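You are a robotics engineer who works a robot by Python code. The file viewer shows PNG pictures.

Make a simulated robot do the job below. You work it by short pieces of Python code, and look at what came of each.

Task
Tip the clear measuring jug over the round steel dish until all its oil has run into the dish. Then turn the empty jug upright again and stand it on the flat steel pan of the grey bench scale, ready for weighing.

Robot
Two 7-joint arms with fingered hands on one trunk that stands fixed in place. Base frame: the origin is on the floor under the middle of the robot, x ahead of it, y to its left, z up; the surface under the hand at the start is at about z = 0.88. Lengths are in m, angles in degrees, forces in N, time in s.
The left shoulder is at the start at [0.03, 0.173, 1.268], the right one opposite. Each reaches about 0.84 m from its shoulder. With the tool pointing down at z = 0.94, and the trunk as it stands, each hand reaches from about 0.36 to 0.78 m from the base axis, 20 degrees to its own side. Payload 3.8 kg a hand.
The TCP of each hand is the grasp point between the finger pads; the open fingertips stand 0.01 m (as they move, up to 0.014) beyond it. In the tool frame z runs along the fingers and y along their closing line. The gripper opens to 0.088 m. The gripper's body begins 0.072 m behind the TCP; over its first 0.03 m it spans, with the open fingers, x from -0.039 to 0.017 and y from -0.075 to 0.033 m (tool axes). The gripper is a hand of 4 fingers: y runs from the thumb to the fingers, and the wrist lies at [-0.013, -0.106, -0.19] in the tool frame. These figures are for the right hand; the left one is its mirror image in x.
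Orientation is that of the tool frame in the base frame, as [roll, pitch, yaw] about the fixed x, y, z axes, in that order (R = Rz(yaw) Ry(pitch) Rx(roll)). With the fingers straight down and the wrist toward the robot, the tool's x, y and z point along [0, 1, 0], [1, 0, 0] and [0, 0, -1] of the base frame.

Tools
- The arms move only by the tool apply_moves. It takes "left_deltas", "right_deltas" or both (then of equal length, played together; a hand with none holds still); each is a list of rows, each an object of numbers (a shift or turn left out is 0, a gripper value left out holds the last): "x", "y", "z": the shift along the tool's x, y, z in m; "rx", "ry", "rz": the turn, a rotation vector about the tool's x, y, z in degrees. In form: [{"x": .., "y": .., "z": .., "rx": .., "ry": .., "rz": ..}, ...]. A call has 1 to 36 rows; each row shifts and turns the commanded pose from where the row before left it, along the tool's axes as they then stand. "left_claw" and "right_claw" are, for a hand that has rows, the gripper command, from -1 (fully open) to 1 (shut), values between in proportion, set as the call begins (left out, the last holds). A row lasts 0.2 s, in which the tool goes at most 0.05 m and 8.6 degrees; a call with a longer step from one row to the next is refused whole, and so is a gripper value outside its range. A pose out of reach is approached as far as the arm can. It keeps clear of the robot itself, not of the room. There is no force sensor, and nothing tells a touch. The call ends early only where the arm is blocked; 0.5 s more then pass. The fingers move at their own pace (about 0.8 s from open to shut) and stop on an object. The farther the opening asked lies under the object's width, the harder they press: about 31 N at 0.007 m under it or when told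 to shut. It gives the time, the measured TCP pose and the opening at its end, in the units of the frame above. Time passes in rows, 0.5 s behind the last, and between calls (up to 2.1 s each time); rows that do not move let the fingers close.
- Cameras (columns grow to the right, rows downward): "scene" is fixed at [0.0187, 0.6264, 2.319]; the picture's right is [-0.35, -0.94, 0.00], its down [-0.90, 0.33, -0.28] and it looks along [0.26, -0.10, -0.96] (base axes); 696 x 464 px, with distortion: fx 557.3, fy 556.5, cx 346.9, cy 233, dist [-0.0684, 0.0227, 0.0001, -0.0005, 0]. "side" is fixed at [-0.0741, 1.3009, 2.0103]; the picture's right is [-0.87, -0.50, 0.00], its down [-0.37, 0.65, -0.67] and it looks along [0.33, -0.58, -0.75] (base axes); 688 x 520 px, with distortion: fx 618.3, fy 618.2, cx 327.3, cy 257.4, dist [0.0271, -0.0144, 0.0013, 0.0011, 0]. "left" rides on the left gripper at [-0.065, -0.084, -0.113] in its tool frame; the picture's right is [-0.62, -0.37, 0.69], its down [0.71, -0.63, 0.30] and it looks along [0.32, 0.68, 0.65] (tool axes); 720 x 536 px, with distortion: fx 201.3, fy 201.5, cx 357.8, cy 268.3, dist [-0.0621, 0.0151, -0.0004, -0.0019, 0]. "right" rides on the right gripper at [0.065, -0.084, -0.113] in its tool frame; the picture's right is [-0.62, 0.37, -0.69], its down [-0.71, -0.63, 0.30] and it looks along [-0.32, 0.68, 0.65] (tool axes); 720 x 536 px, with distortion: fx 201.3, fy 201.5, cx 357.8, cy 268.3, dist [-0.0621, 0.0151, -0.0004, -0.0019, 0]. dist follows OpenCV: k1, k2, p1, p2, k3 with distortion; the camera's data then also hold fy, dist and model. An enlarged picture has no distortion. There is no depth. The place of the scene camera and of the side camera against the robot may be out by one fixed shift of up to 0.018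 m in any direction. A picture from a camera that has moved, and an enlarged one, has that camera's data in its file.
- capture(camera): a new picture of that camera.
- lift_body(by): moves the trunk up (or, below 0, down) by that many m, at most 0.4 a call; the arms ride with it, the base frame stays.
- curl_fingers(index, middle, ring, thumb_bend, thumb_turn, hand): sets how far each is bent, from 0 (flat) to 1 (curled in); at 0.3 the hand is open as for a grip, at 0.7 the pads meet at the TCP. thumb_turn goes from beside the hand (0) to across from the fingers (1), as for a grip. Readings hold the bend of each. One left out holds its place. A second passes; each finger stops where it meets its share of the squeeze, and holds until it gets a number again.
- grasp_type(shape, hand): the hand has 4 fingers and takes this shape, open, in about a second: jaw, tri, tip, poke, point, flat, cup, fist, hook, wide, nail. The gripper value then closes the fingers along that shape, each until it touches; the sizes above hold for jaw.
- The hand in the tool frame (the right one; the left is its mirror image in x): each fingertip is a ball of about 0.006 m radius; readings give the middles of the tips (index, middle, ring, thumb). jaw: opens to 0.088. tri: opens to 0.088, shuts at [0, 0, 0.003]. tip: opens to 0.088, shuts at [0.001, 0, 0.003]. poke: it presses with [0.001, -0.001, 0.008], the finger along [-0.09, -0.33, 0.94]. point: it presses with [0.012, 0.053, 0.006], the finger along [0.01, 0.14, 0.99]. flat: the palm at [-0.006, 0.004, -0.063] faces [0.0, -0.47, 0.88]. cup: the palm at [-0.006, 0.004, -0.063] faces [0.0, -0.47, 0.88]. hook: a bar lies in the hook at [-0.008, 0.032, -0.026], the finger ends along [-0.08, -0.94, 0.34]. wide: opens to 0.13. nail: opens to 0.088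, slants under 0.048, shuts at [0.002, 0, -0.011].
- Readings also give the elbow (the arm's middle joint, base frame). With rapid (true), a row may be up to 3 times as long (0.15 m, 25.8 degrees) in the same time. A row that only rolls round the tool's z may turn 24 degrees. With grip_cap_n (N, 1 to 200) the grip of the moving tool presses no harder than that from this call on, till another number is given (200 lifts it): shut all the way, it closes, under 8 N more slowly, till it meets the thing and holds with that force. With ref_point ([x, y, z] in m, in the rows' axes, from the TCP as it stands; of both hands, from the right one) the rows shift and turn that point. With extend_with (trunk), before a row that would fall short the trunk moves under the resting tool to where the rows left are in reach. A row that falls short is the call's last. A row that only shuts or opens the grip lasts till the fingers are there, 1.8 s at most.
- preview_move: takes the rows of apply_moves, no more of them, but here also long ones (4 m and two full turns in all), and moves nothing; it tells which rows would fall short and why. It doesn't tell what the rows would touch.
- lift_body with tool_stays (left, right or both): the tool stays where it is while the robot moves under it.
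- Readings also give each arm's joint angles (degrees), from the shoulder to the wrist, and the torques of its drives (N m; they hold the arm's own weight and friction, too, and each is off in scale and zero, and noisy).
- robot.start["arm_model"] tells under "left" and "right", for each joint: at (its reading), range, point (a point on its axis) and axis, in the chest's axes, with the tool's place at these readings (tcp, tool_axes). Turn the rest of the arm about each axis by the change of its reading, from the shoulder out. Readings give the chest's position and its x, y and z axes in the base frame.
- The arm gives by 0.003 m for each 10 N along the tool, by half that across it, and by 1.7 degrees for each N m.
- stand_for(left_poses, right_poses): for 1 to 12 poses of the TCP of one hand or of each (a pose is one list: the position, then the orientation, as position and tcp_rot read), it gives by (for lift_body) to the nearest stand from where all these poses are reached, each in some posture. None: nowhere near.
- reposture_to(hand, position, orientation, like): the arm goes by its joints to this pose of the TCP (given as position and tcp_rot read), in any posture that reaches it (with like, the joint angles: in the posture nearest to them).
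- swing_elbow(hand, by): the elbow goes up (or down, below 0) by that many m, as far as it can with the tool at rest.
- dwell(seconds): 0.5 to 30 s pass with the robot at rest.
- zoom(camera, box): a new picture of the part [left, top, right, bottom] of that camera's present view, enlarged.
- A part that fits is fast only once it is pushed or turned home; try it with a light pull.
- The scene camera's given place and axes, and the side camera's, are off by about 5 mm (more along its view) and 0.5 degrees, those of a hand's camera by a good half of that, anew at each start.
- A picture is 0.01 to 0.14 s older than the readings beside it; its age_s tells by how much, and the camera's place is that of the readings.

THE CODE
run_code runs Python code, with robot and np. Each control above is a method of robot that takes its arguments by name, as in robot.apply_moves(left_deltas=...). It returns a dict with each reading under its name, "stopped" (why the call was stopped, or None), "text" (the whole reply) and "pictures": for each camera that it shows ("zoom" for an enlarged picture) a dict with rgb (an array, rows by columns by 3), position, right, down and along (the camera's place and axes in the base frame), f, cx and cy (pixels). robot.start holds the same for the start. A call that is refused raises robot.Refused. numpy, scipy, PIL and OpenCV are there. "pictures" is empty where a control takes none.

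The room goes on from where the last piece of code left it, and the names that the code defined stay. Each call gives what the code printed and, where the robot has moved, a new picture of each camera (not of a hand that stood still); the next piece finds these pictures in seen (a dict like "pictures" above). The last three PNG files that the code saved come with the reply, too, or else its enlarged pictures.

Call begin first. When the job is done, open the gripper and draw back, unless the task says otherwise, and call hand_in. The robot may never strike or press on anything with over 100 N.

Request:
begin()

```text
The code runs in /workdir/runs/start0.
t: 0.0
left_position: [0.3924, 0.4643, 1.2467]
left_tcp_rot: [179.9, 0.0, 90.0]
left_gripper_width: 0.0876
left_shape: jaw
left_bend: [0.3, 0.3, 0.3, 0.3, 0.97]
left_fingertips: [[-0.0045, 0.0497, 0.0022], [0.0091, 0.05, 0.003], [0.0229, 0.0496, 0.0], [0.0004, -0.0505, 0.0005]]
left_joint angles: [37.4, 2.3, -4.3, 105.8, 21.0, 33.6, -61.9]
left_joint torques: [-1.24, -12.76, 1.86, -4.44, 0.27, -0.09, 0.06]
left_elbow: [0.0658, 0.3132, 1.5593]
right_position: [0.5753, 0.1147, 1.2295]
right_tcp_rot: [-180.0, 0.0, 90.0]
right_gripper_width: 0.0875
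right_shape: jaw
right_bend: [0.3, 0.3, 0.3, 0.3, 0.97]
right_fingertips: [[0.0046, 0.0491, 0.002], [-0.0084, 0.0501, 0.003], [-0.023, 0.0502, -0.0001], [0.0001, -0.0495, 0.0007]]
right_joint angles: [-34.8, 50.0, 0.9, 73.1, -52.7, 46.8, 62.5]
right_joint torques: [-2.78, -21.96, 0.26, -4.83, -0.47, -0.23, -0.07]
right_elbow: [0.2505, -0.0921, 1.4882]
trunk travel left (down, up): [-0.275, 0.315]
chest position: [0.001, 0.0003, 1.2678]
chest axes: [[1.0, 0.0, -0.0003], [0.0, 1.0, -0.0002], [0.0003, 0.0002, 1.0]]
at 0 s; pictures: scene, right, left, side
```

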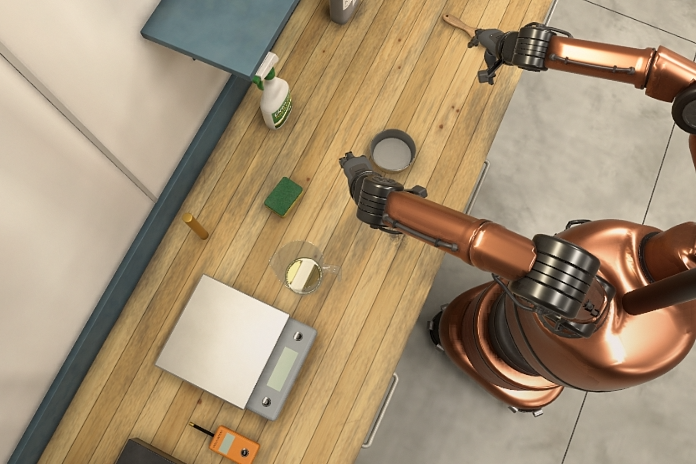

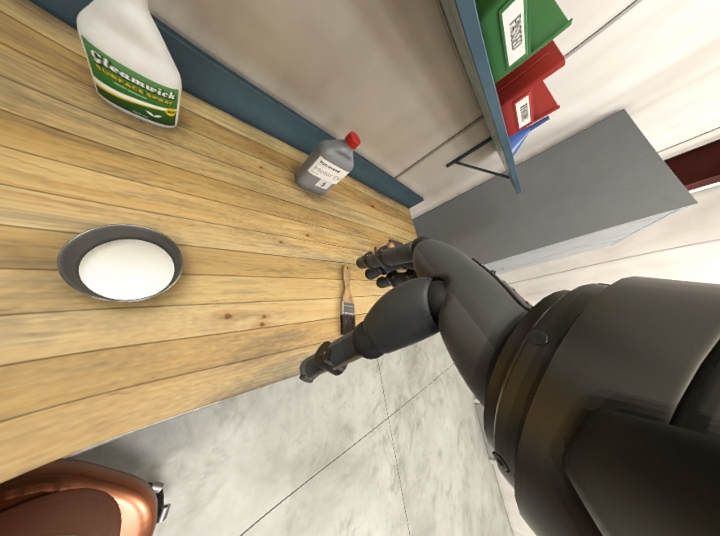

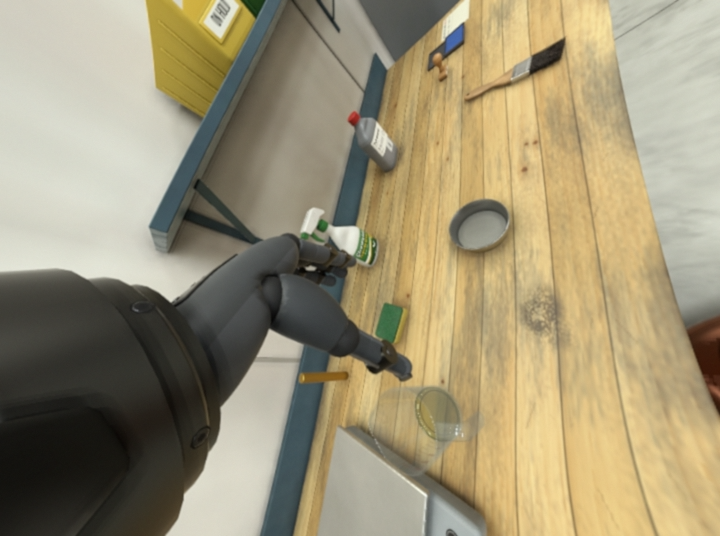

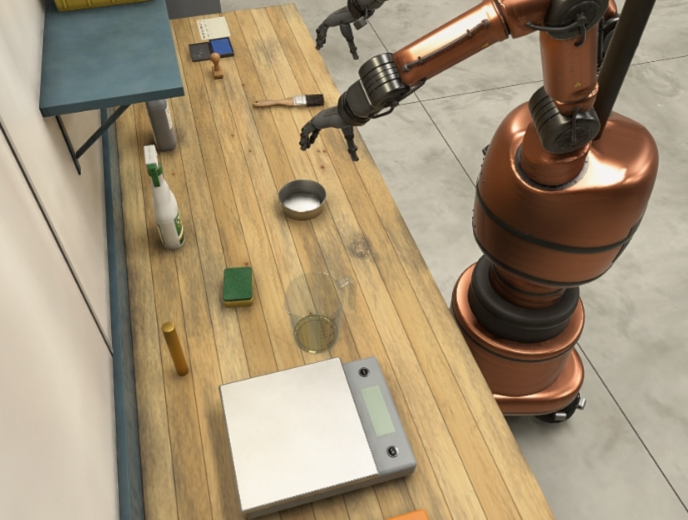

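```python
import pickle, json
print(robot.start.keys())
print(robot.start['arm_model'])
for k,v in robot.start['pictures'].items():
    print(k,{a:b for a,b in v.items() if a!='rgb'})
from PIL import Image
z1=robot.zoom(camera='scene',box=[250,215,366,315])
z2=robot.zoom(camera='side',box=[260,255,375,365])
z3=robot.zoom(camera='left',box=[355,370,495,490])
for i,z in enumerate([z1,z2,z3]):
    p=z['pictures']['zoom']; print(p['rgb'].shape,{a:b for a,b in p.items() if a!='rgb'})
    Image.fromarray(p['rgb']).save(f'z{i}.png')
```

```text
dict_keys(['stopped', 'text', 't', 'left_position', 'left_tcp_rot', 'left_gripper_width', 'left_shape', 'left_bend', 'left_fingertips', 'left_joint angles', 'left_joint torques', 'left_elbow', 'right_position', 'right_tcp_rot', 'right_gripper_width', 'right_shape', 'right_bend', 'right_fingertips', 'right_joint angles', 'right_joint torques', 'right_elbow', 'trunk travel left (down, up)', 'chest position', 'chest axes', 'pictures', 'arm_model'])
{'left': {'at': [37.38, 2.27, -4.33, 105.77, 20.97, 33.64, -61.92], 'range': [[-129.0, 129.0], [-84.0, 118.0], [-147.0, 147.0], [2.0, 147.0], [-164.0, 164.0], [-115.0, 115.0], [-172.0, 172.0]], 'point': [[0.0297, 0.119, -0.1483], [0.0297, 0.1732, 0.0003], [0.0327, 0.2086, 0.0903], [0.0663, 0.3126, 0.2909], [0.1421, 0.3776, 0.2717], [0.2856, 0.4765, 0.169], [0.3278, 0.4765, 0.1131]], 'axis': [[-0.0002, 0.3428, 0.9394], [-0.6071, 0.7465, -0.2725], [-0.0313, -0.3651, -0.9304], [-0.6652, 0.7024, -0.2533], [-0.7094, -0.4888, 0.5077], [-0.7045, 0.4708, -0.5311], [-0.602, 0.0, 0.7985]], 'slides': [False, False, False, False, False, False, False], 'tcp': [0.3916, 0.4639, -0.0208], 'tool_axes': [[0.0, 1.0, 0.0001], [1.0, 0.0, 0.0003], [0.0003, 0.0001, -1.0]]}, 'right': {'at': [-34.81, 49.95, 0.85, 73.08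, -52.68, 46.84, 62.55], 'range': [[-129.0, 129.0], [-84.0, 118.0], [-147.0, 147.0], [2.0, 147.0], [-164.0, 164.0], [-115.0, 115.0], [-172.0, 172.0]], 'point': [[0.0297, -0.1194, -0.1483], [0.0297, -0.1736, 0.0002], [0.0905, -0.1553, 0.0732], [0.2507, -0.0905, 0.2226], [0.3315, -0.0288, 0.2216], [0.4691, 0.1022, 0.152], [0.5113, 0.1022, 0.0961]], 'axis': [[0.0002, 0.3431, -0.9393], [-0.5709, 0.7713, 0.2815], [0.6284, 0.1897, 0.7545], [-0.5787, 0.7621, 0.2903], [0.6803, 0.6474, -0.3436], [-0.7086, 0.461, -0.5342], [0.6021, 0.0002, -0.7984]], 'slides': [False, False, False, False, False, False, False], 'tcp': [0.5751, 0.1149, -0.0377], 'tool_axes': [[-0.0001, 1.0, 0.0002], [1.0, 0.0001, 0.0003], [0.0003, 0.0002, -1.0]]}}
scene {'position': array([0.0187, 0.6264, 2.319 ]), 'right': array([-0.3461, -0.9382,  0.    ]), 'down': array([-0.9018,  0.3326, -0.2757]), 'along': array([ 0.2587, -0.0954, -0.9612]), 'f': 557.3, 'cx': 346.9, 'cy': 233.0, 'fy': 556.5, 'dist': array([-0.0684,  0.0227,  0.0001, -0.0005,  0.    ]), 'model': 'radial', 'age_s': 0.044}
right {'position': array([0.4908, 0.179 , 1.343 ]), 'right': array([ 0.3688, -0.6198,  0.6926]), 'down': array([-0.6298, -0.7146, -0.3043]), 'along': array([ 0.6836, -0.324 , -0.6541]), 'f': 201.3, 'cx': 357.8, 'cy': 268.3, 'fy': 201.5, 'dist': array([-0.0621,  0.0151, -0.0004, -0.0019,  0.    ]), 'model': 'radial', 'age_s': 0.048}
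left {'position': array([0.3088, 0.3988, 1.3589]), 'right': array([-0.3687, -0.6205, -0.6922]), 'down': array([-0.6309,  0.7139, -0.304 ]), 'along': array([ 0.6827,  0.3246, -0.6546]), 'f': 201.3, 'cx': 357.8, 'cy': 268.3, 'fy': 201.5, 'dist': array([-0.0621,  0.0151, -0.0004, -0.0019,  0.    ]), 'model': 'radial', 'age_s': 0.035}
side {'position': array([-0.0741,  1.3009,  2.0103]), 'right': array([-0.8673, -0.4978,  0.    ]), 'down': array([-0.3713,  0.6471, -0.6659]), 'along': array([ 0.3315, -0.5775, -0.746 ]), 'f': 618.3, 'cx': 327.3, 'cy': 257.4, 'fy': 618.2, 'dist': array([ 0.0271, -0.0144,  0.0013,  0.0011,  0.    ]), 'model': 'radial', 'age_s': 0.074}
(460, 696, 3) {'position': array([0.0187, 0.6264, 2.319 ]), 'right': array([-0.3461, -0.9382,  0.    ]), 'down': array([-0.9018,  0.3326, -0.2757]), 'along': array([ 0.2587, -0.0954, -0.9612]), 'f': 2549.7, 'cx': 526.4, 'cy': 82.5, 'age_s': 0.044}
(516, 688, 3) {'position': array([-0.0741,  1.3009,  2.0103]), 'right': array([-0.8673, -0.4978,  0.    ]), 'down': array([-0.3713,  0.6471, -0.6659]), 'along': array([ 0.3315, -0.5775, -0.746 ]), 'f': 2903.5, 'cx': 389.9, 'cy': 11.2, 'age_s': 0.074}
(540, 720, 3) {'position': array([0.3088, 0.3988, 1.3589]), 'right': array([-0.3687, -0.6205, -0.6922]), 'down': array([-0.6309,  0.7139, -0.304 ]), 'along': array([ 0.6827,  0.3246, -0.6546]), 'f': 808.7, 'cx': 68.4, 'cy': -414.9, 'age_s': 0.035}
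at 0 s; pictures: z0.png, z1.png, z2.png
```

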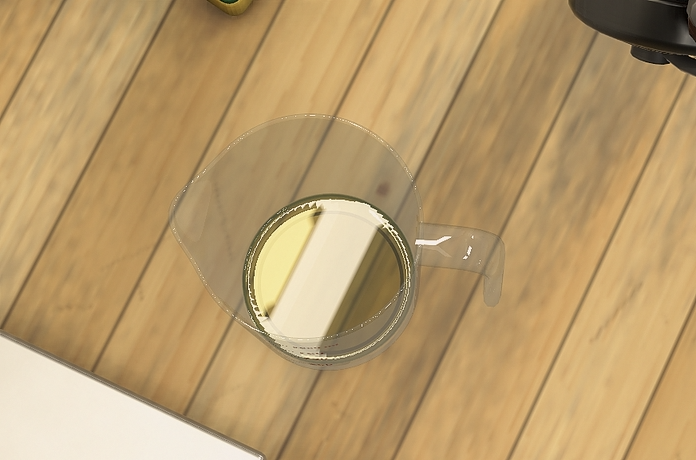

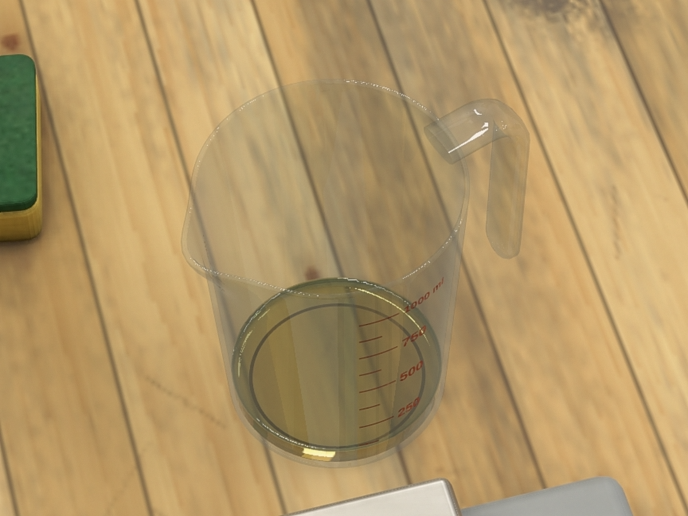

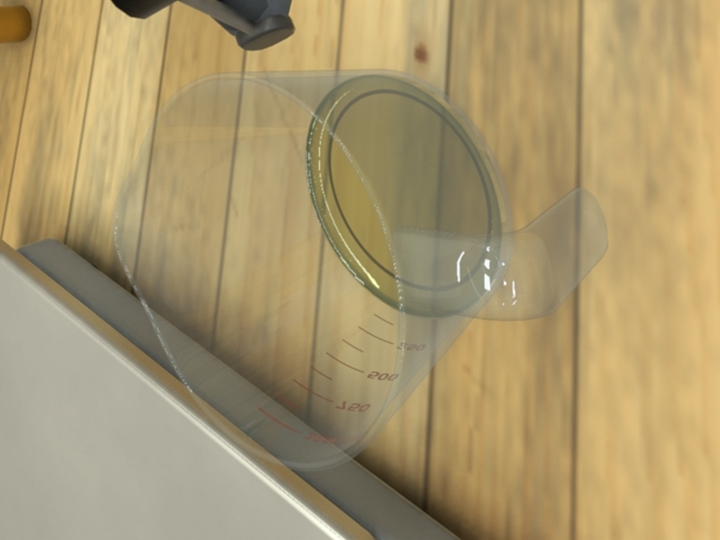

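```python
import cv2
from scipy.spatial.transform import Rotation as Rot
from scipy.optimize import least_squares
np.set_printoptions(precision=4,suppress=True)
def Kof(p): return np.array([[p['f'],0,p['cx']],[0,p.get('fy',p['f']),p['cy']],[0,0,1.]])
def Rof(p): return np.array([p['right'],p['down'],p['along']])
def ray(p,uv):
    d=p.get('dist',None)
    d=np.zeros(5) if d is None else np.array(d,float)
    n=cv2.undistortPointsIter(np.array([[uv]],float),Kof(p),d,None,None,(3,100,1e-9))[0,0]
    v=Rof(p).T@np.array([n[0],n[1],1.]); return np.array(p['position']),v/np.linalg.norm(v)
def proj(p,X):
    X=np.atleast_2d(np.array(X,float)); c=(X-p['position'])@Rof(p).T
    d=p.get('dist',None); d=np.zeros(5) if d is None else np.array(d,float)
    return cv2.projectPoints(c,np.zeros(3),np.zeros(3),Kof(p),d)[0][:,0]
def onz(p,uv,z):
    o,v=ray(p,uv); return o+v*(z-o[2])/v[2]
def tri(obs):
    A=np.zeros((3,3));b=np.zeros(3)
    rs=[ray(p,uv) for p,uv in obs]
    for o,v in rs:
        M=np.eye(3)-np.outer(v,v);A+=M;b+=M@o
    X=np.linalg.solve(A,b)
    return X,[round(float(np.linalg.norm(np.cross(X-o,v))),4) for o,v in rs]
S0=robot.start['pictures']
Zs,Zd,Zl=[z['pictures']['zoom'] for z in (z1,z2,z3)]
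print('spout',tri([(Zs,(169,217)),(Zd,(184,256)),(Zl,(116,235))]))
print('spout2',tri([(Zs,(169,217)),(Zd,(184,256))]))
print('handle end',tri([(Zs,(492,303)),(Zd,(507,256)),(Zl,(595,215))]))
print('oil c',tri([(Zs,(328,277)),(Zd,(336,370)),(Zl,(404,195))]))
print('dish',tri([(S0['scene'],(393,150)),(S0['side'],(302,196)),(S0['left'],(479,224)),(S0['right'],(120,262))]))
z4=robot.zoom(camera='scene',box=[335,105,451,195])
z5=robot.zoom(camera='side',box=[245,155,360,245])
z6=robot.zoom(camera='right',box=[40,200,200,320])
z7=robot.zoom(camera='left',box=[420,180,540,270])
for i,z in enumerate([z4,z5,z6]):
    p=z['pictures']['zoom']
    Image.fromarray(p['rgb']).save(f'z{i}.png')
```

```text
spout (array([0.3648, 0.7011, 1.0277]), [0.0043, 0.0049, 0.0021])
spout2 (array([0.3681, 0.6989, 1.0206]), [0.0039, 0.0039])
handle end (array([0.2888, 0.5542, 0.9098]), [0.007, 0.0018, 0.0053])
oil c (array([0.3327, 0.637 , 0.8915]), [0.0064, 0.004, 0.0039])
dish (array([0.5641, 0.3038, 0.9302]), [0.014, 0.0093, 0.0031, 0.0079])
at 0 s; pictures: z0.png, z1.png, z2.png
```

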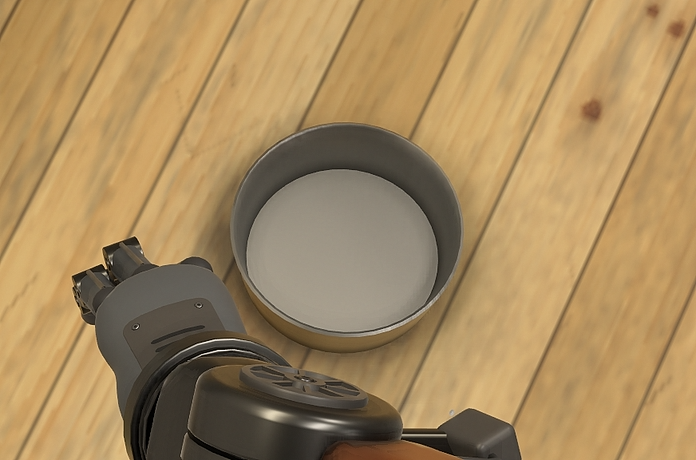

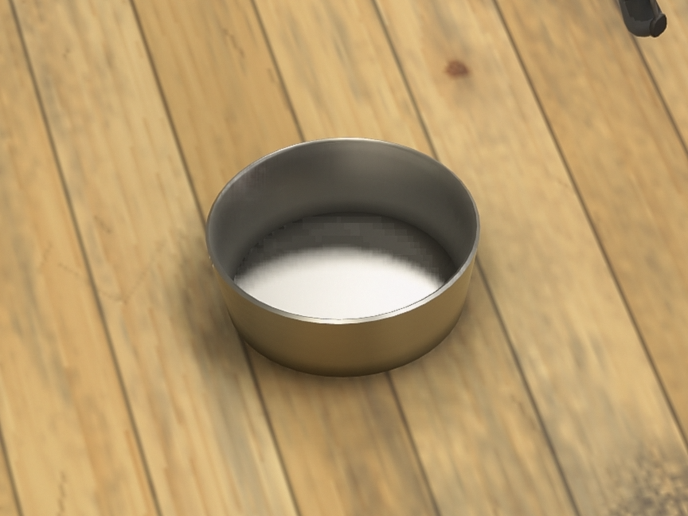

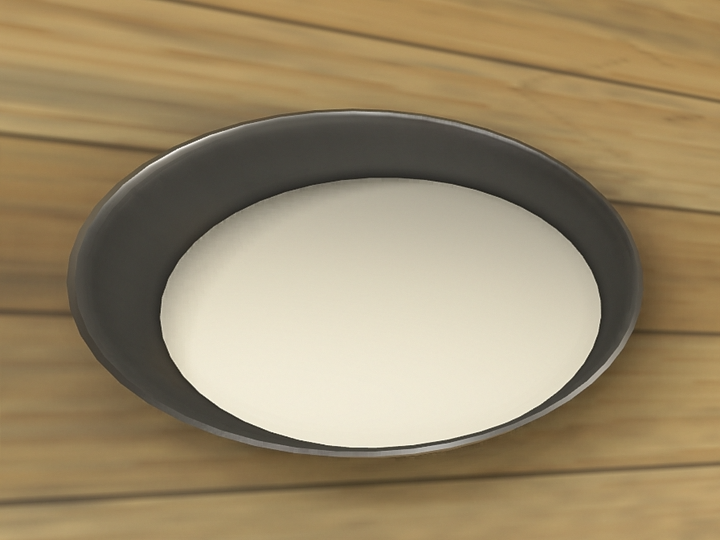

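```python
Ds,Dd,Dr,Dl=[z['pictures']['zoom'] for z in (z4,z5,z6,z7)]
Image.fromarray(Dl['rgb']).save('z0.png')
def big(p,name,s=2):
    im=Image.fromarray(p['rgb']); im.resize((im.width*s,im.height*s),Image.LANCZOS).save(name)
big(S0['left'],'z1.png'); big(S0['scene'],'z2.png')
```

```text
at 0 s; pictures: z0.png, z1.png, z2.png
```

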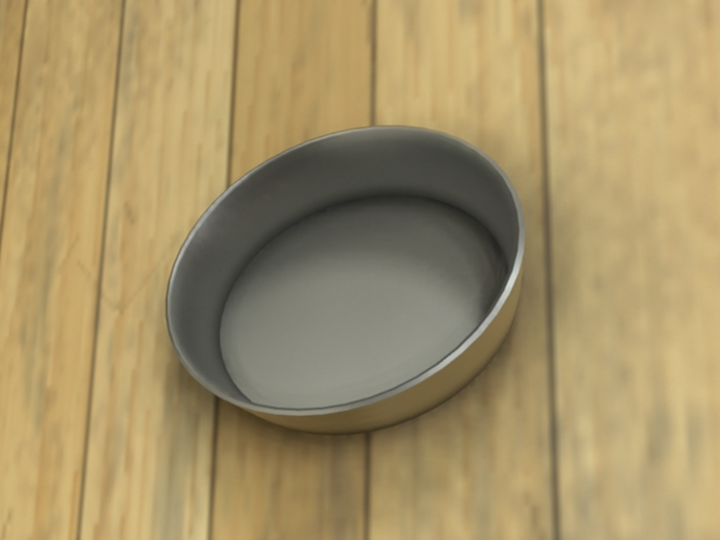

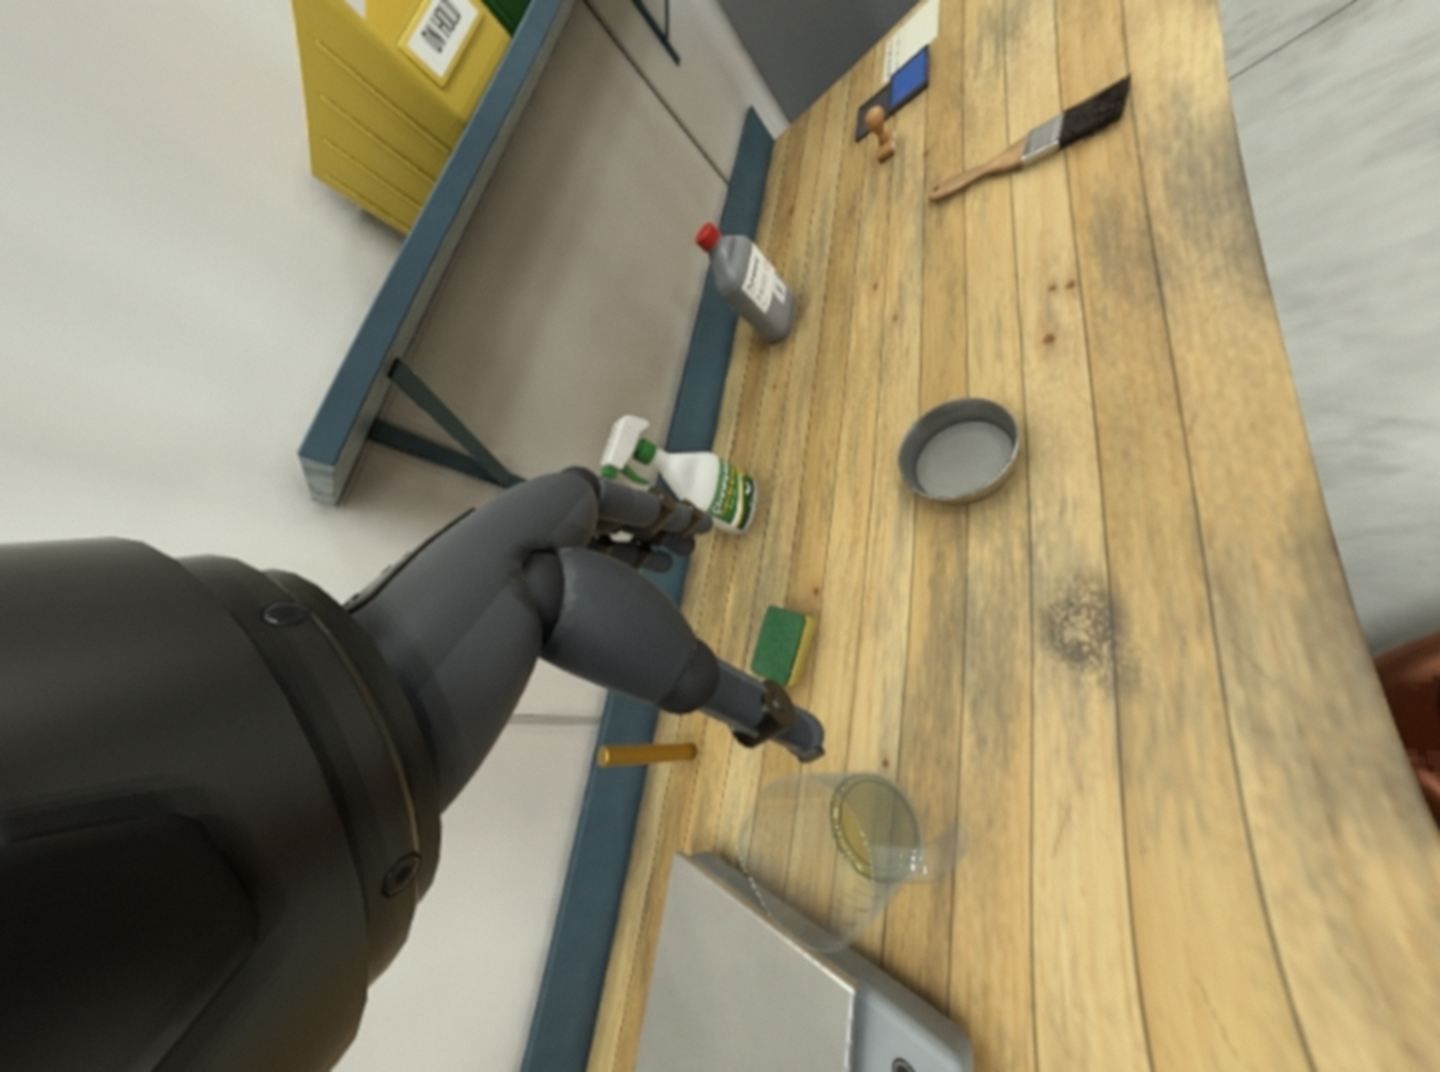

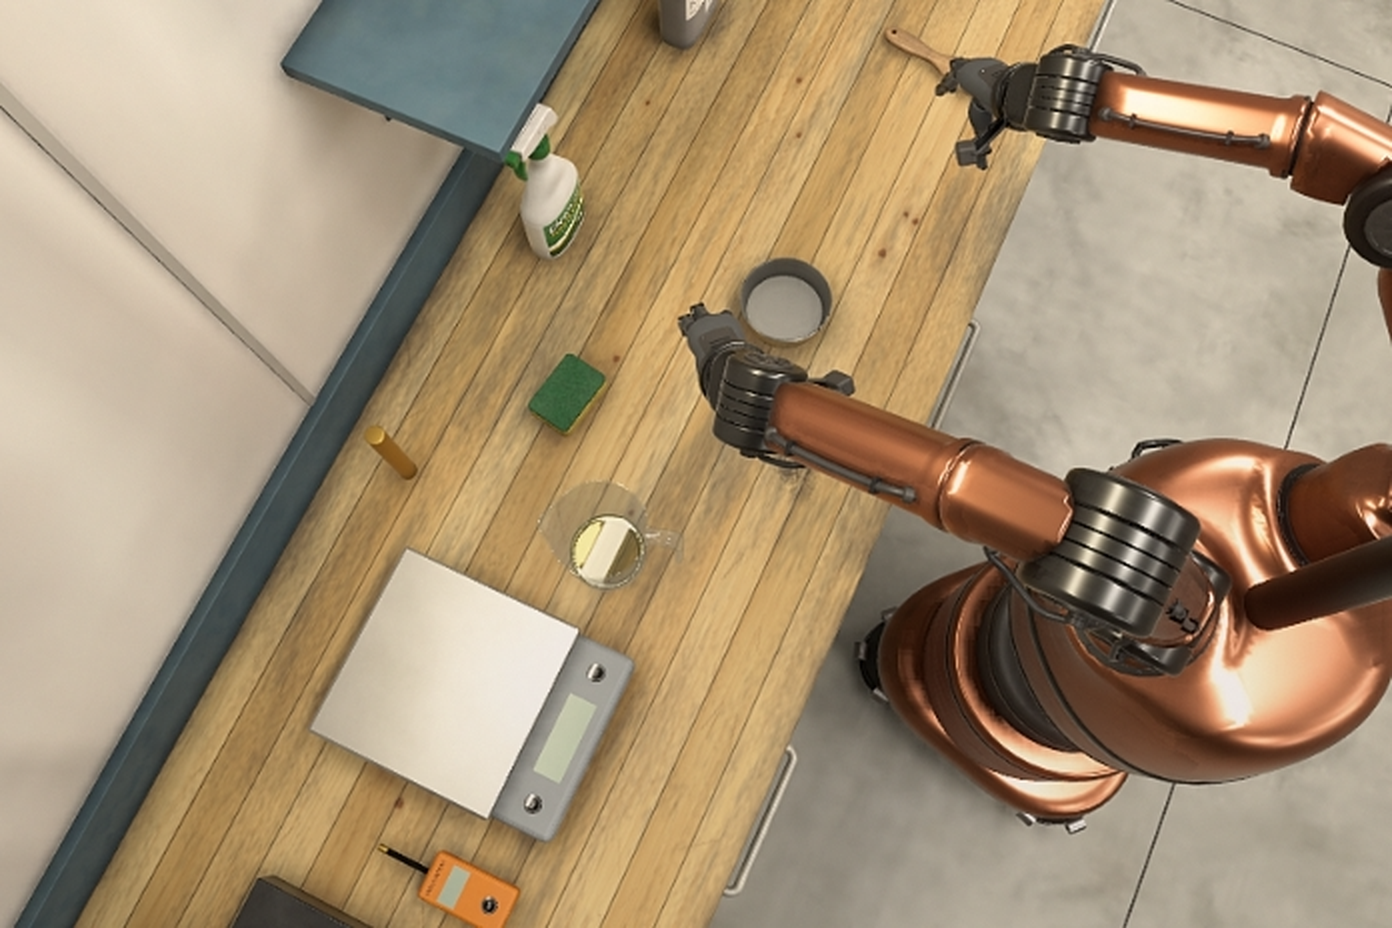

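```python
def circ_res(par,obs):
    cx,cy,z,r=par; out=[]
    for p,pts in obs:
        for uv in pts:
            X=onz(p,uv,z); out.append(np.hypot(X[0]-cx,X[1]-cy)-r)
    return out
dishR=[(67,280),(358,109),(644,283),(370,458),(160,150),(560,161),(160,410),(560,410)]
dishL=[(165,305),(385,125),(525,240),(300,415),(230,182),(470,143),(450,362),(200,386)]
dishS=[(230,225),(345,122),(464,230),(347,337),(265,150),(430,155),(262,302),(430,305)]
dishD=[(206,230),(343,138),(480,230),(343,323),(250,162),(440,165),(245,295),(440,297)]
f=least_squares(circ_res,[.56,.3,.93,.06],args=([(Dr,dishR),(Dl,dishL)],)); print(f.x,f.fun)
for p,pts in [(Dr,dishR),(Dl,dishL),(Ds,dishS),(Dd,dishD)]:
    g=least_squares(lambda q:circ_res([q[0],q[1],f.x[2],q[2]],[(p,pts)]),[.56,.3,.06]); print(g.x)
# knots
k1=[(S0['left'],(1048/2-.25,339/2-.25)),(S0['right'],(228,315))]
print(tri(k1))
k2=[(S0['left'],(1070/2-.25,285/2-.25)),(S0['right'],(264,322))]
print(tri(k2))
print(onz(Ds,(591,108),.88),onz(Dd,(456,68),.88),onz(S0['left'],(523.75,169.25),.88),onz(S0['right'],(228,315),.88))
print(onz(Zs,(383,188),.88),onz(Zd,(312,273),.88),onz(Zl,(421,54),.88))
print(tri([(Zs,(383,188)),(Zd,(312,273)),(Zl,(421,54))]))
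# scale pan
for a,b in [((204,274.5),(221,385)),((289,314),(341,358)),((243.5,408.5),(378,472)),((155.5,365),(241,512))]:
    print(tri([(S0['scene'],a),(S0['side'],b)]))
print(tri([(S0['scene'],(289,314)),(S0['side'],(341,358)),(S0['left'],(428,494))]))
print(tri([(S0['scene'],(204,274.5)),(S0['side'],(221,385)),(S0['left'],(338,426))]))
# bench edge
for uv in [(558,0),(500,122),(430,300),(358,460)]: print(onz(S0['scene'],uv,.88))
for uv in [(250,78),(160,215),(40,455)]: print('back',onz(S0['scene'],uv,.88))
print('sponge',onz(S0['scene'],(284,196),.91),'spray',onz(S0['scene'],(277,118),.88),'rod',onz(S0['scene'],(204,236),.88))
print('shelf',tri([(S0['scene'],(250,76)),(S0['side'],(184,89)),(S0['left'],(150,227))]))
```

```text
[0.5694 0.305  0.9232 0.0617] [ 0.0002 -0.0018 -0.0005  0.0017 -0.     -0.0018  0.001   0.0019  0.0012
 -0.0008 -0.0016 -0.0004  0.0023 -0.0013 -0.0013  0.0014]
[0.568  0.3039 0.0617]
[0.5709 0.306  0.0617]
[0.5739 0.2877 0.063 ]
[0.5732 0.303  0.0619]
(array([0.6037, 0.1469, 0.8863]), [0.001, 0.001])
(array([0.638 , 0.0811, 0.8799]), [0.0002, 0.0002])
[0.6117 0.1213 0.88  ] [0.6113 0.1366 0.88  ] [0.6084 0.1441 0.88  ] [0.6044 0.1458 0.88  ]
[0.375  0.5837 0.88  ] [0.3764 0.5916 0.88  ] [0.3748 0.5967 0.88  ]
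(array([0.3744, 0.5905, 0.8846]), [0.0067, 0.0035, 0.004])
(array([0.413 , 0.8668, 0.9423]), [0.0013, 0.0013])
(array([0.2423, 0.696 , 0.9412]), [0.001, 0.001])
(array([0.0685, 0.8702, 0.9454]), [0.002, 0.002])
(array([0.2396, 1.0442, 0.9374]), [0.0023, 0.0023])
(array([0.2409, 0.6988, 0.9497]), [0.0032, 0.0025, 0.0023])
(array([0.4098, 0.8684, 0.9521]), [0.0037, 0.0024, 0.002])
[ 0.8896 -0.3986  0.88  ]
[ 0.5655 -0.0443  0.88  ]
[0.1606 0.3435 0.88  ]
[-0.1422  0.6569  0.88  ]
back [0.9504 0.5866 0.88  ]
back [0.6307 0.9447 0.88  ]
back [0.1322 1.3925 0.88  ]
sponge [0.5534 0.6092 0.91  ] spray [0.7977 0.5527 0.88  ] rod [0.5313 0.8475 0.88  ]
shelf (array([0.6146, 0.6051, 1.3985]), [0.0065, 0.003, 0.0045])
at 0 s; pictures: none, as the robot has not moved
```

```python
def Rm(rpy): return Rot.from_euler('xyz',rpy,degrees=True).as_matrix()
ST=dict(robot.start)
def upd(r,show=True,hand='left'):
    for k,v in r.items():
        if k!='pictures': ST[k]=v
    if show:
        print('t',r.get('t'),'stopped',r.get('stopped'))
        for k in ['position','tcp_rot','gripper_width','bend','fingertips','joint angles','joint torques','elbow']:
            print(' ',k,r.get(hand+'_'+k))
    return r
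def pose(h='left'): return np.array(ST[h+'_position']),Rm(ST[h+'_tcp_rot'])
def zoomat(cam,X,half,camp=None):
    p=camp or (S0[cam] if cam in('scene','side') else robot.capture(camera=cam)['pictures'][cam])
    u,v=proj(p,X)[0]; H,W=p['rgb'].shape[:2]; hv=half*H/W
    u=min(max(u,half),W-half); v=min(max(v,hv),H-hv)
    return robot.zoom(camera=cam,box=[int(u-half),int(v-hv),int(u+half),int(v+hv)])['pictures']['zoom']
def sheet(ps,name,cols=2):
    ims=[p['rgb'] if isinstance(p,dict) else p for p in ps]
    h=max(i.shape[0] for i in ims); w=max(i.shape[1] for i in ims)
    rows=(len(ims)+cols-1)//cols
    o=np.zeros((rows*h,cols*w,3),np.uint8)
    for k,i in enumerate(ims): o[(k//cols)*h:(k//cols)*h+i.shape[0],(k%cols)*w:(k%cols)*w+i.shape[1]]=i
    Image.fromarray(o).save(name)
P,R=pose()
ims=[]
ims.append(zoomat('side',P+[0,0,.04],58)); ims.append(robot.capture(camera='left')['pictures']['left'])
upd(robot.grasp_type(shape='hook',hand='left'))
ims.append(zoomat('side',P+[0,0,.04],58)); ims.append(robot.capture(camera='left')['pictures']['left'])
sheet(ims,'a.png')
ims=[]
for c in [0,1]:
    upd(robot.apply_moves(left_deltas=[{}]*3,left_claw=c))
    ims.append(zoomat('side',P+[0,0,.04],58)); ims.append(robot.capture(camera='left')['pictures']['left'])
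sheet(ims,'b.png')
```

```text
t 1.6 stopped None
  position [0.3924, 0.4643, 1.2467]
  tcp_rot [179.9, 0.0, 90.0]
  gripper_width 0.04
  bend [0.58, 0.5, 0.52, 0.33, 0.12]
  fingertips [[-0.0063, 0.0286, -0.0129], [0.0085, 0.0338, -0.008], [0.0234, 0.0301, -0.0111], [-0.0415, 0.0418, -0.0353]]
  joint angles [37.4, 2.3, -4.3, 105.8, 21.0, 33.6, -61.9]
  joint torques [-1.11, -12.62, 1.84, -4.09, 0.26, -0.09, 0.04]
  elbow [0.0658, 0.3132, 1.5593]
t 3.0 stopped None
  position [0.3924, 0.4643, 1.2467]
  tcp_rot [179.9, 0.0, 90.0]
  gripper_width 0.0199
  bend [0.81, 0.79, 0.79, 0.73, 0.14]
  fingertips [[-0.0058, 0.01, -0.0273], [0.0087, 0.0103, -0.0245], [0.0233, 0.0074, -0.0282], [-0.041, 0.0416, -0.0349]]
  joint angles [37.4, 2.3, -4.3, 105.8, 21.0, 33.6, -61.9]
  joint torques [-1.06, -12.44, 1.69, -4.26, 0.28, -0.09, 0.05]
  elbow [0.0658, 0.3132, 1.5593]
t 4.8 stopped None
  position [0.3924, 0.4643, 1.2467]
  tcp_rot [179.9, 0.0, 90.0]
  gripper_width 0.0001
  bend [1.0, 1.0, 0.99, 0.81, 0.13]
  fingertips [[-0.0059, 0.0024, -0.0507], [0.0088, 0.0019, -0.0492], [0.0227, -0.0004, -0.0514], [-0.0345, 0.0438, -0.0372]]
  joint angles [37.4, 2.3, -4.3, 105.8, 21.0, 33.6, -61.9]
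  joint torques [-1.04, -12.68, 2.17, -4.33, 0.26, -0.04, 0.05]
  elbow [0.0658, 0.3132, 1.5593]
at 5 s; pictures: scene, left, side, a.png, b.png
```

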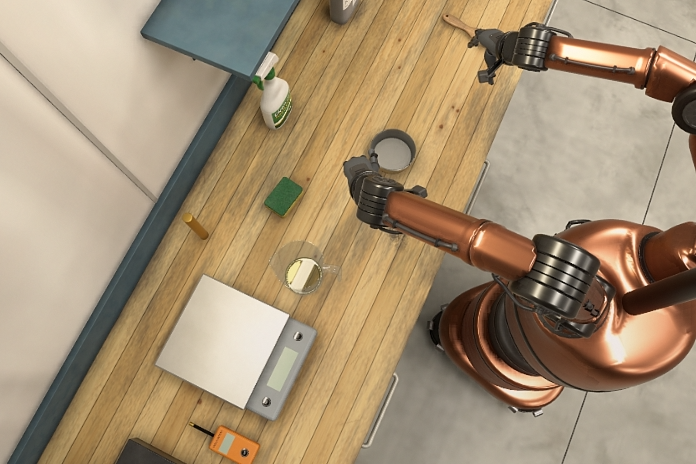

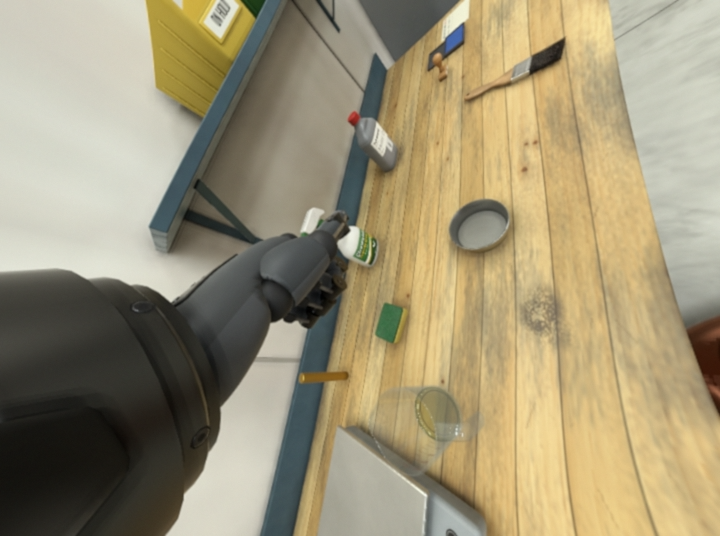

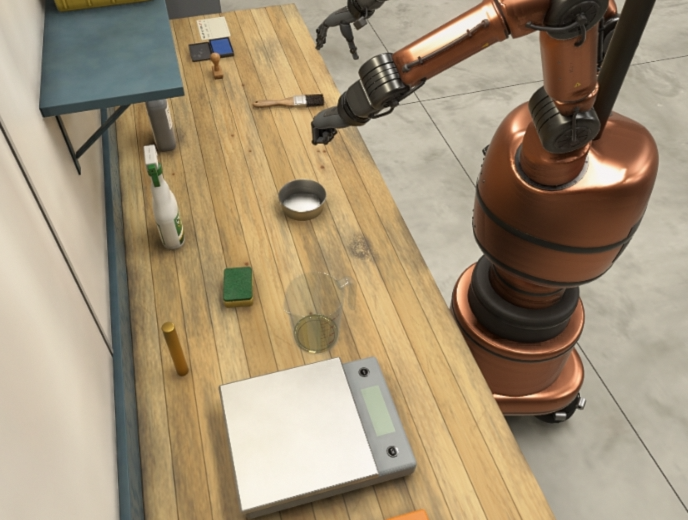

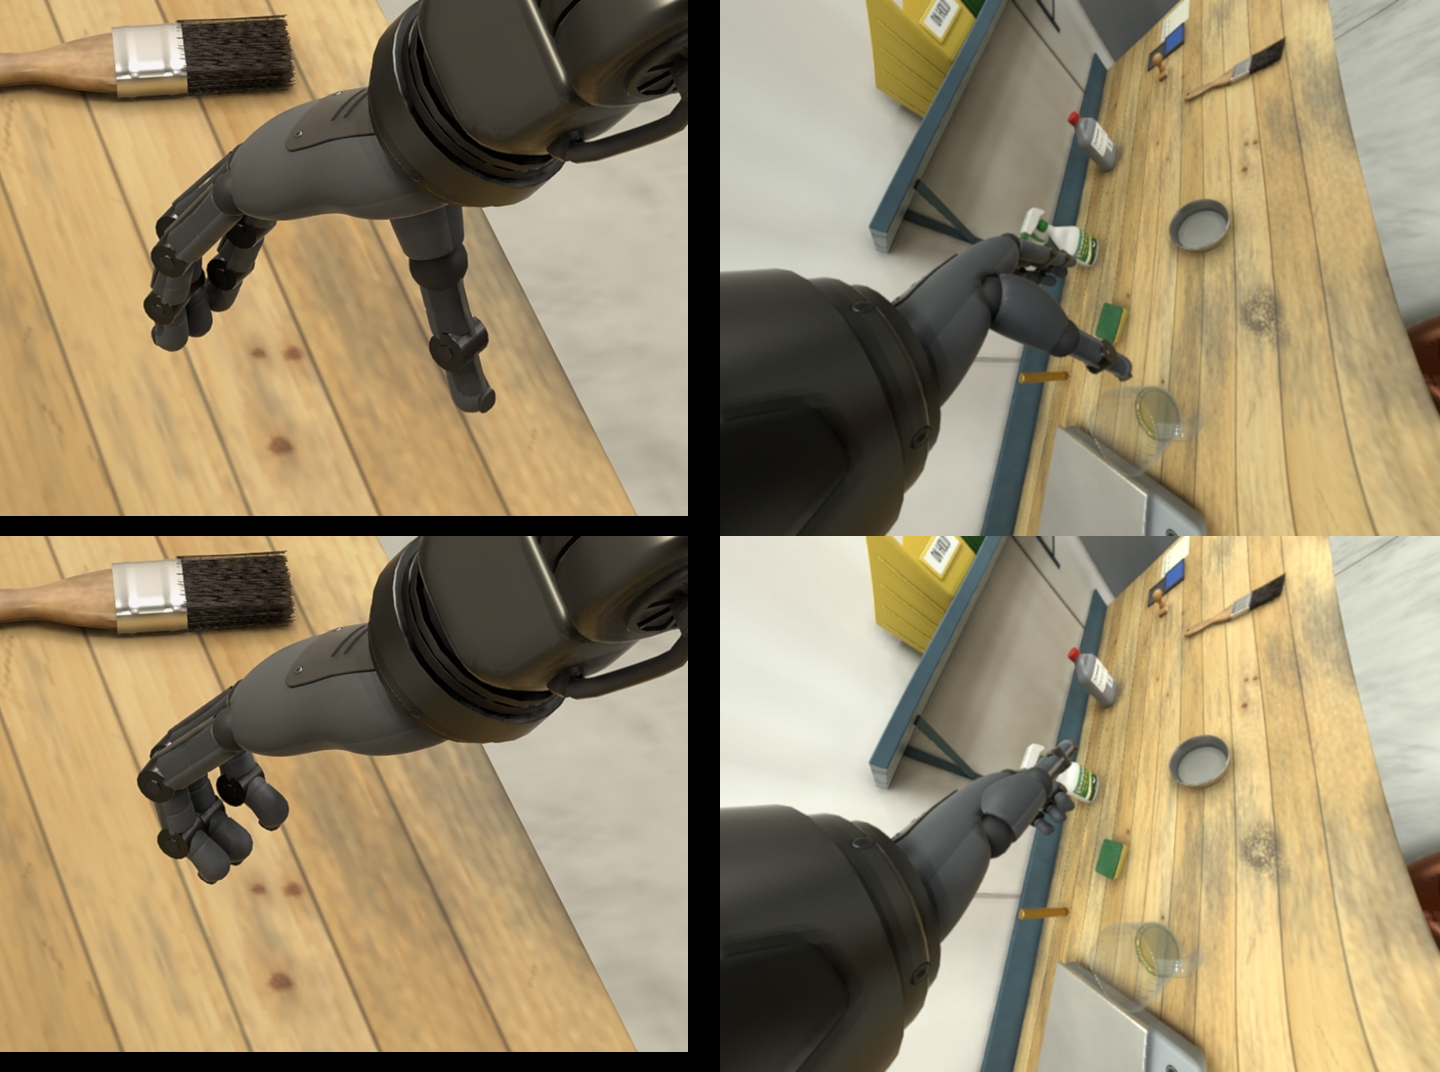

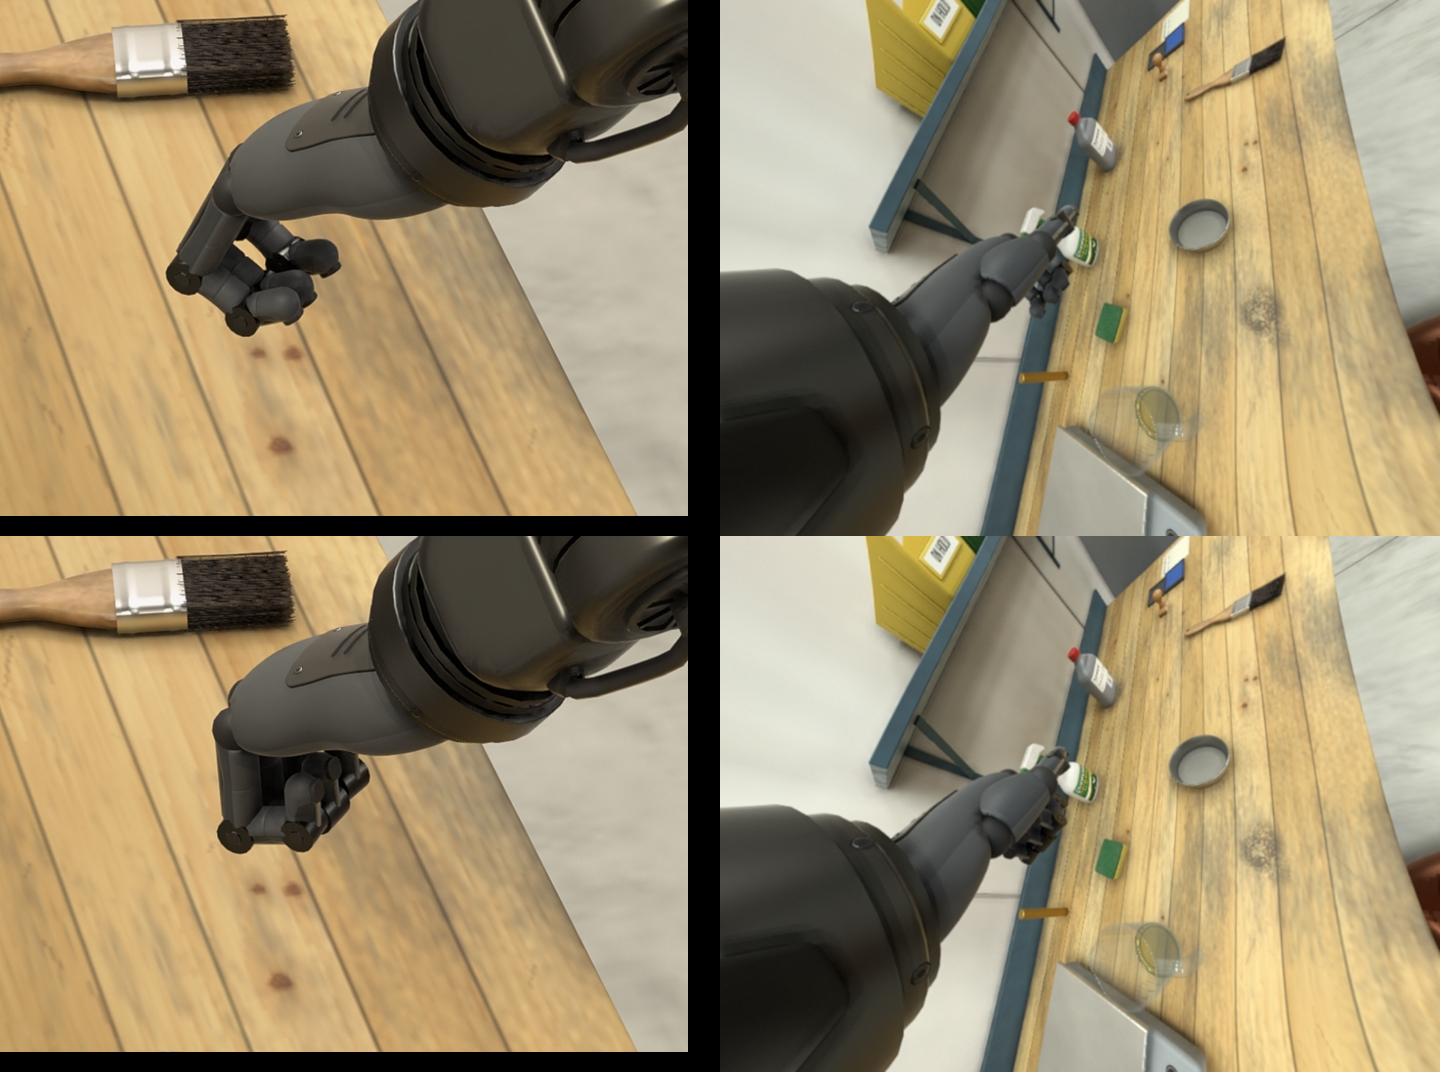

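```python
AM=robot.start['arm_model']
def fk(q,h='left',chest=None):
    m=AM[h]; chest=np.array(ST['chest position']) if chest is None else chest
    T=np.eye(4); pts=[]
    for i in range(7):
        a=np.array(m['axis'][i]);a=a/np.linalg.norm(a);p=np.array(m['point'][i])
        pts.append(T[:3,:3]@p+T[:3,3]+chest)
        Ri=Rot.from_rotvec(a*np.radians(q[i]-m['at'][i])).as_matrix()
        Ti=np.eye(4);Ti[:3,:3]=Ri;Ti[:3,3]=p-Ri@p; T=T@Ti
    return T[:3,:3]@np.array(m['tcp'])+T[:3,3]+chest,T[:3,:3]@np.array(m['tool_axes']).T,np.array(pts)
print(fk(ST['left_joint angles']))
# finger joints (ring finger outer face at tool x~0.03)
P,R=pose()
zz=zoomat('side',P+[0,0,.04],58)
def ontoolx(p,uv,x):
    o,v=ray(p,uv); o=R.T@(o-P); v=R.T@v; return o+v*(x-o[0])/v[0]
for n,uv in dict(mcp=(225,195),pip_jaw=(167,262),dip_jaw=(157,310),tip_jaw=(170,335),pip_h=(151,780-536),dip_h=(172,845-536),tip_h=(212,866-536),pip_s=(233,835-536),dip_s=(294,835-536),tip_s=(303,790-536)).items():
    print(n,ontoolx(zz,uv,.029 if 'tip' not in n else .023))
rimS=[(312,113),(380,137),(418,195),(419,245),(385,310),(310,338),(250,325),(225,150),(265,124)]
rimD=[(350,79),(420,104),(463,160),(466,215),(420,270),(330,297),(215,130),(280,88)]
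rimL=[(230,74),(300,102),(365,175),(403,280),(395,385),(350,455),(310,468),(165,103)]
for p,pts in [(Zs,rimS),(Zd,rimD),(Zl,rimL)]:
  for z in (1.02,1.03,1.04):
    g=least_squares(lambda q:circ_res([q[0],q[1],z,q[2]],[(p,pts)]),[.33,.64,.06]); print(z,g.x,np.abs(g.fun).max())
botD=[(338,305),(250,378),(425,378),(338,450)]
botL=[(365,91),(328,140),(493,235),(460,287),(420,110),(375,245)]
for p,pts in [(Zd,botD),(Zl,botL)]:
    g=least_squares(lambda q:circ_res([q[0],q[1],.883,q[2]],[(p,pts)]),[.33,.64,.04]); print(g.x,np.abs(g.fun).max())
```

```text
(array([0.3927, 0.464 , 1.2467]), array([[-0.0005,  1.    ,  0.0002],
       [ 1.    ,  0.0005, -0.0007],
       [-0.0007,  0.0002, -1.    ]]), array([[0.0307, 0.1193, 1.1195],
       [0.0307, 0.1735, 1.2681],
       [0.0337, 0.2089, 1.3581],
       [0.0674, 0.313 , 1.5586],
       [0.1432, 0.3779, 1.5393],
       [0.2867, 0.4767, 1.4365],
       [0.3289, 0.4767, 1.3806]]))
mcp [ 0.029   0.0283 -0.0731]
pip_jaw [ 0.029   0.0509 -0.0385]
dip_jaw [ 0.029   0.0555 -0.0173]
tip_jaw [ 0.023   0.0545 -0.0032]
pip_h [ 0.029   0.0568 -0.0435]
dip_h [ 0.029   0.0496 -0.02  ]
tip_h [ 0.023   0.038  -0.0118]
pip_s [ 0.029   0.0261 -0.0332]
dip_s [ 0.029   0.0032 -0.042 ]
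tip_s [ 0.023   0.0033 -0.0557]
1.02 [0.3353 0.6314 0.06  ] 0.0009665232947878161
1.03 [0.3328 0.6313 0.0595] 0.000959082490820766
1.04 [0.3304 0.6313 0.0591] 0.0009516418375761296
1.02 [0.338  0.6346 0.06  ] 0.0008384403608596089
1.03 [0.3338 0.6413 0.0594] 0.0008299755009908288
1.04 [0.3296 0.648  0.0588] 0.0008215090770787373
1.02 [0.3343 0.6449 0.0603] 0.000985581933873679
1.03 [0.3335 0.6376 0.0585] 0.0009565022452630717
1.04 [0.3328 0.6304 0.0567] 0.0009274182301669889
[0.3342 0.6389 0.0409] 3.161719521375256e-05
[0.334  0.6409 0.0396] 0.004467781233504893
at 5 s; pictures: 021_zoom.png
```

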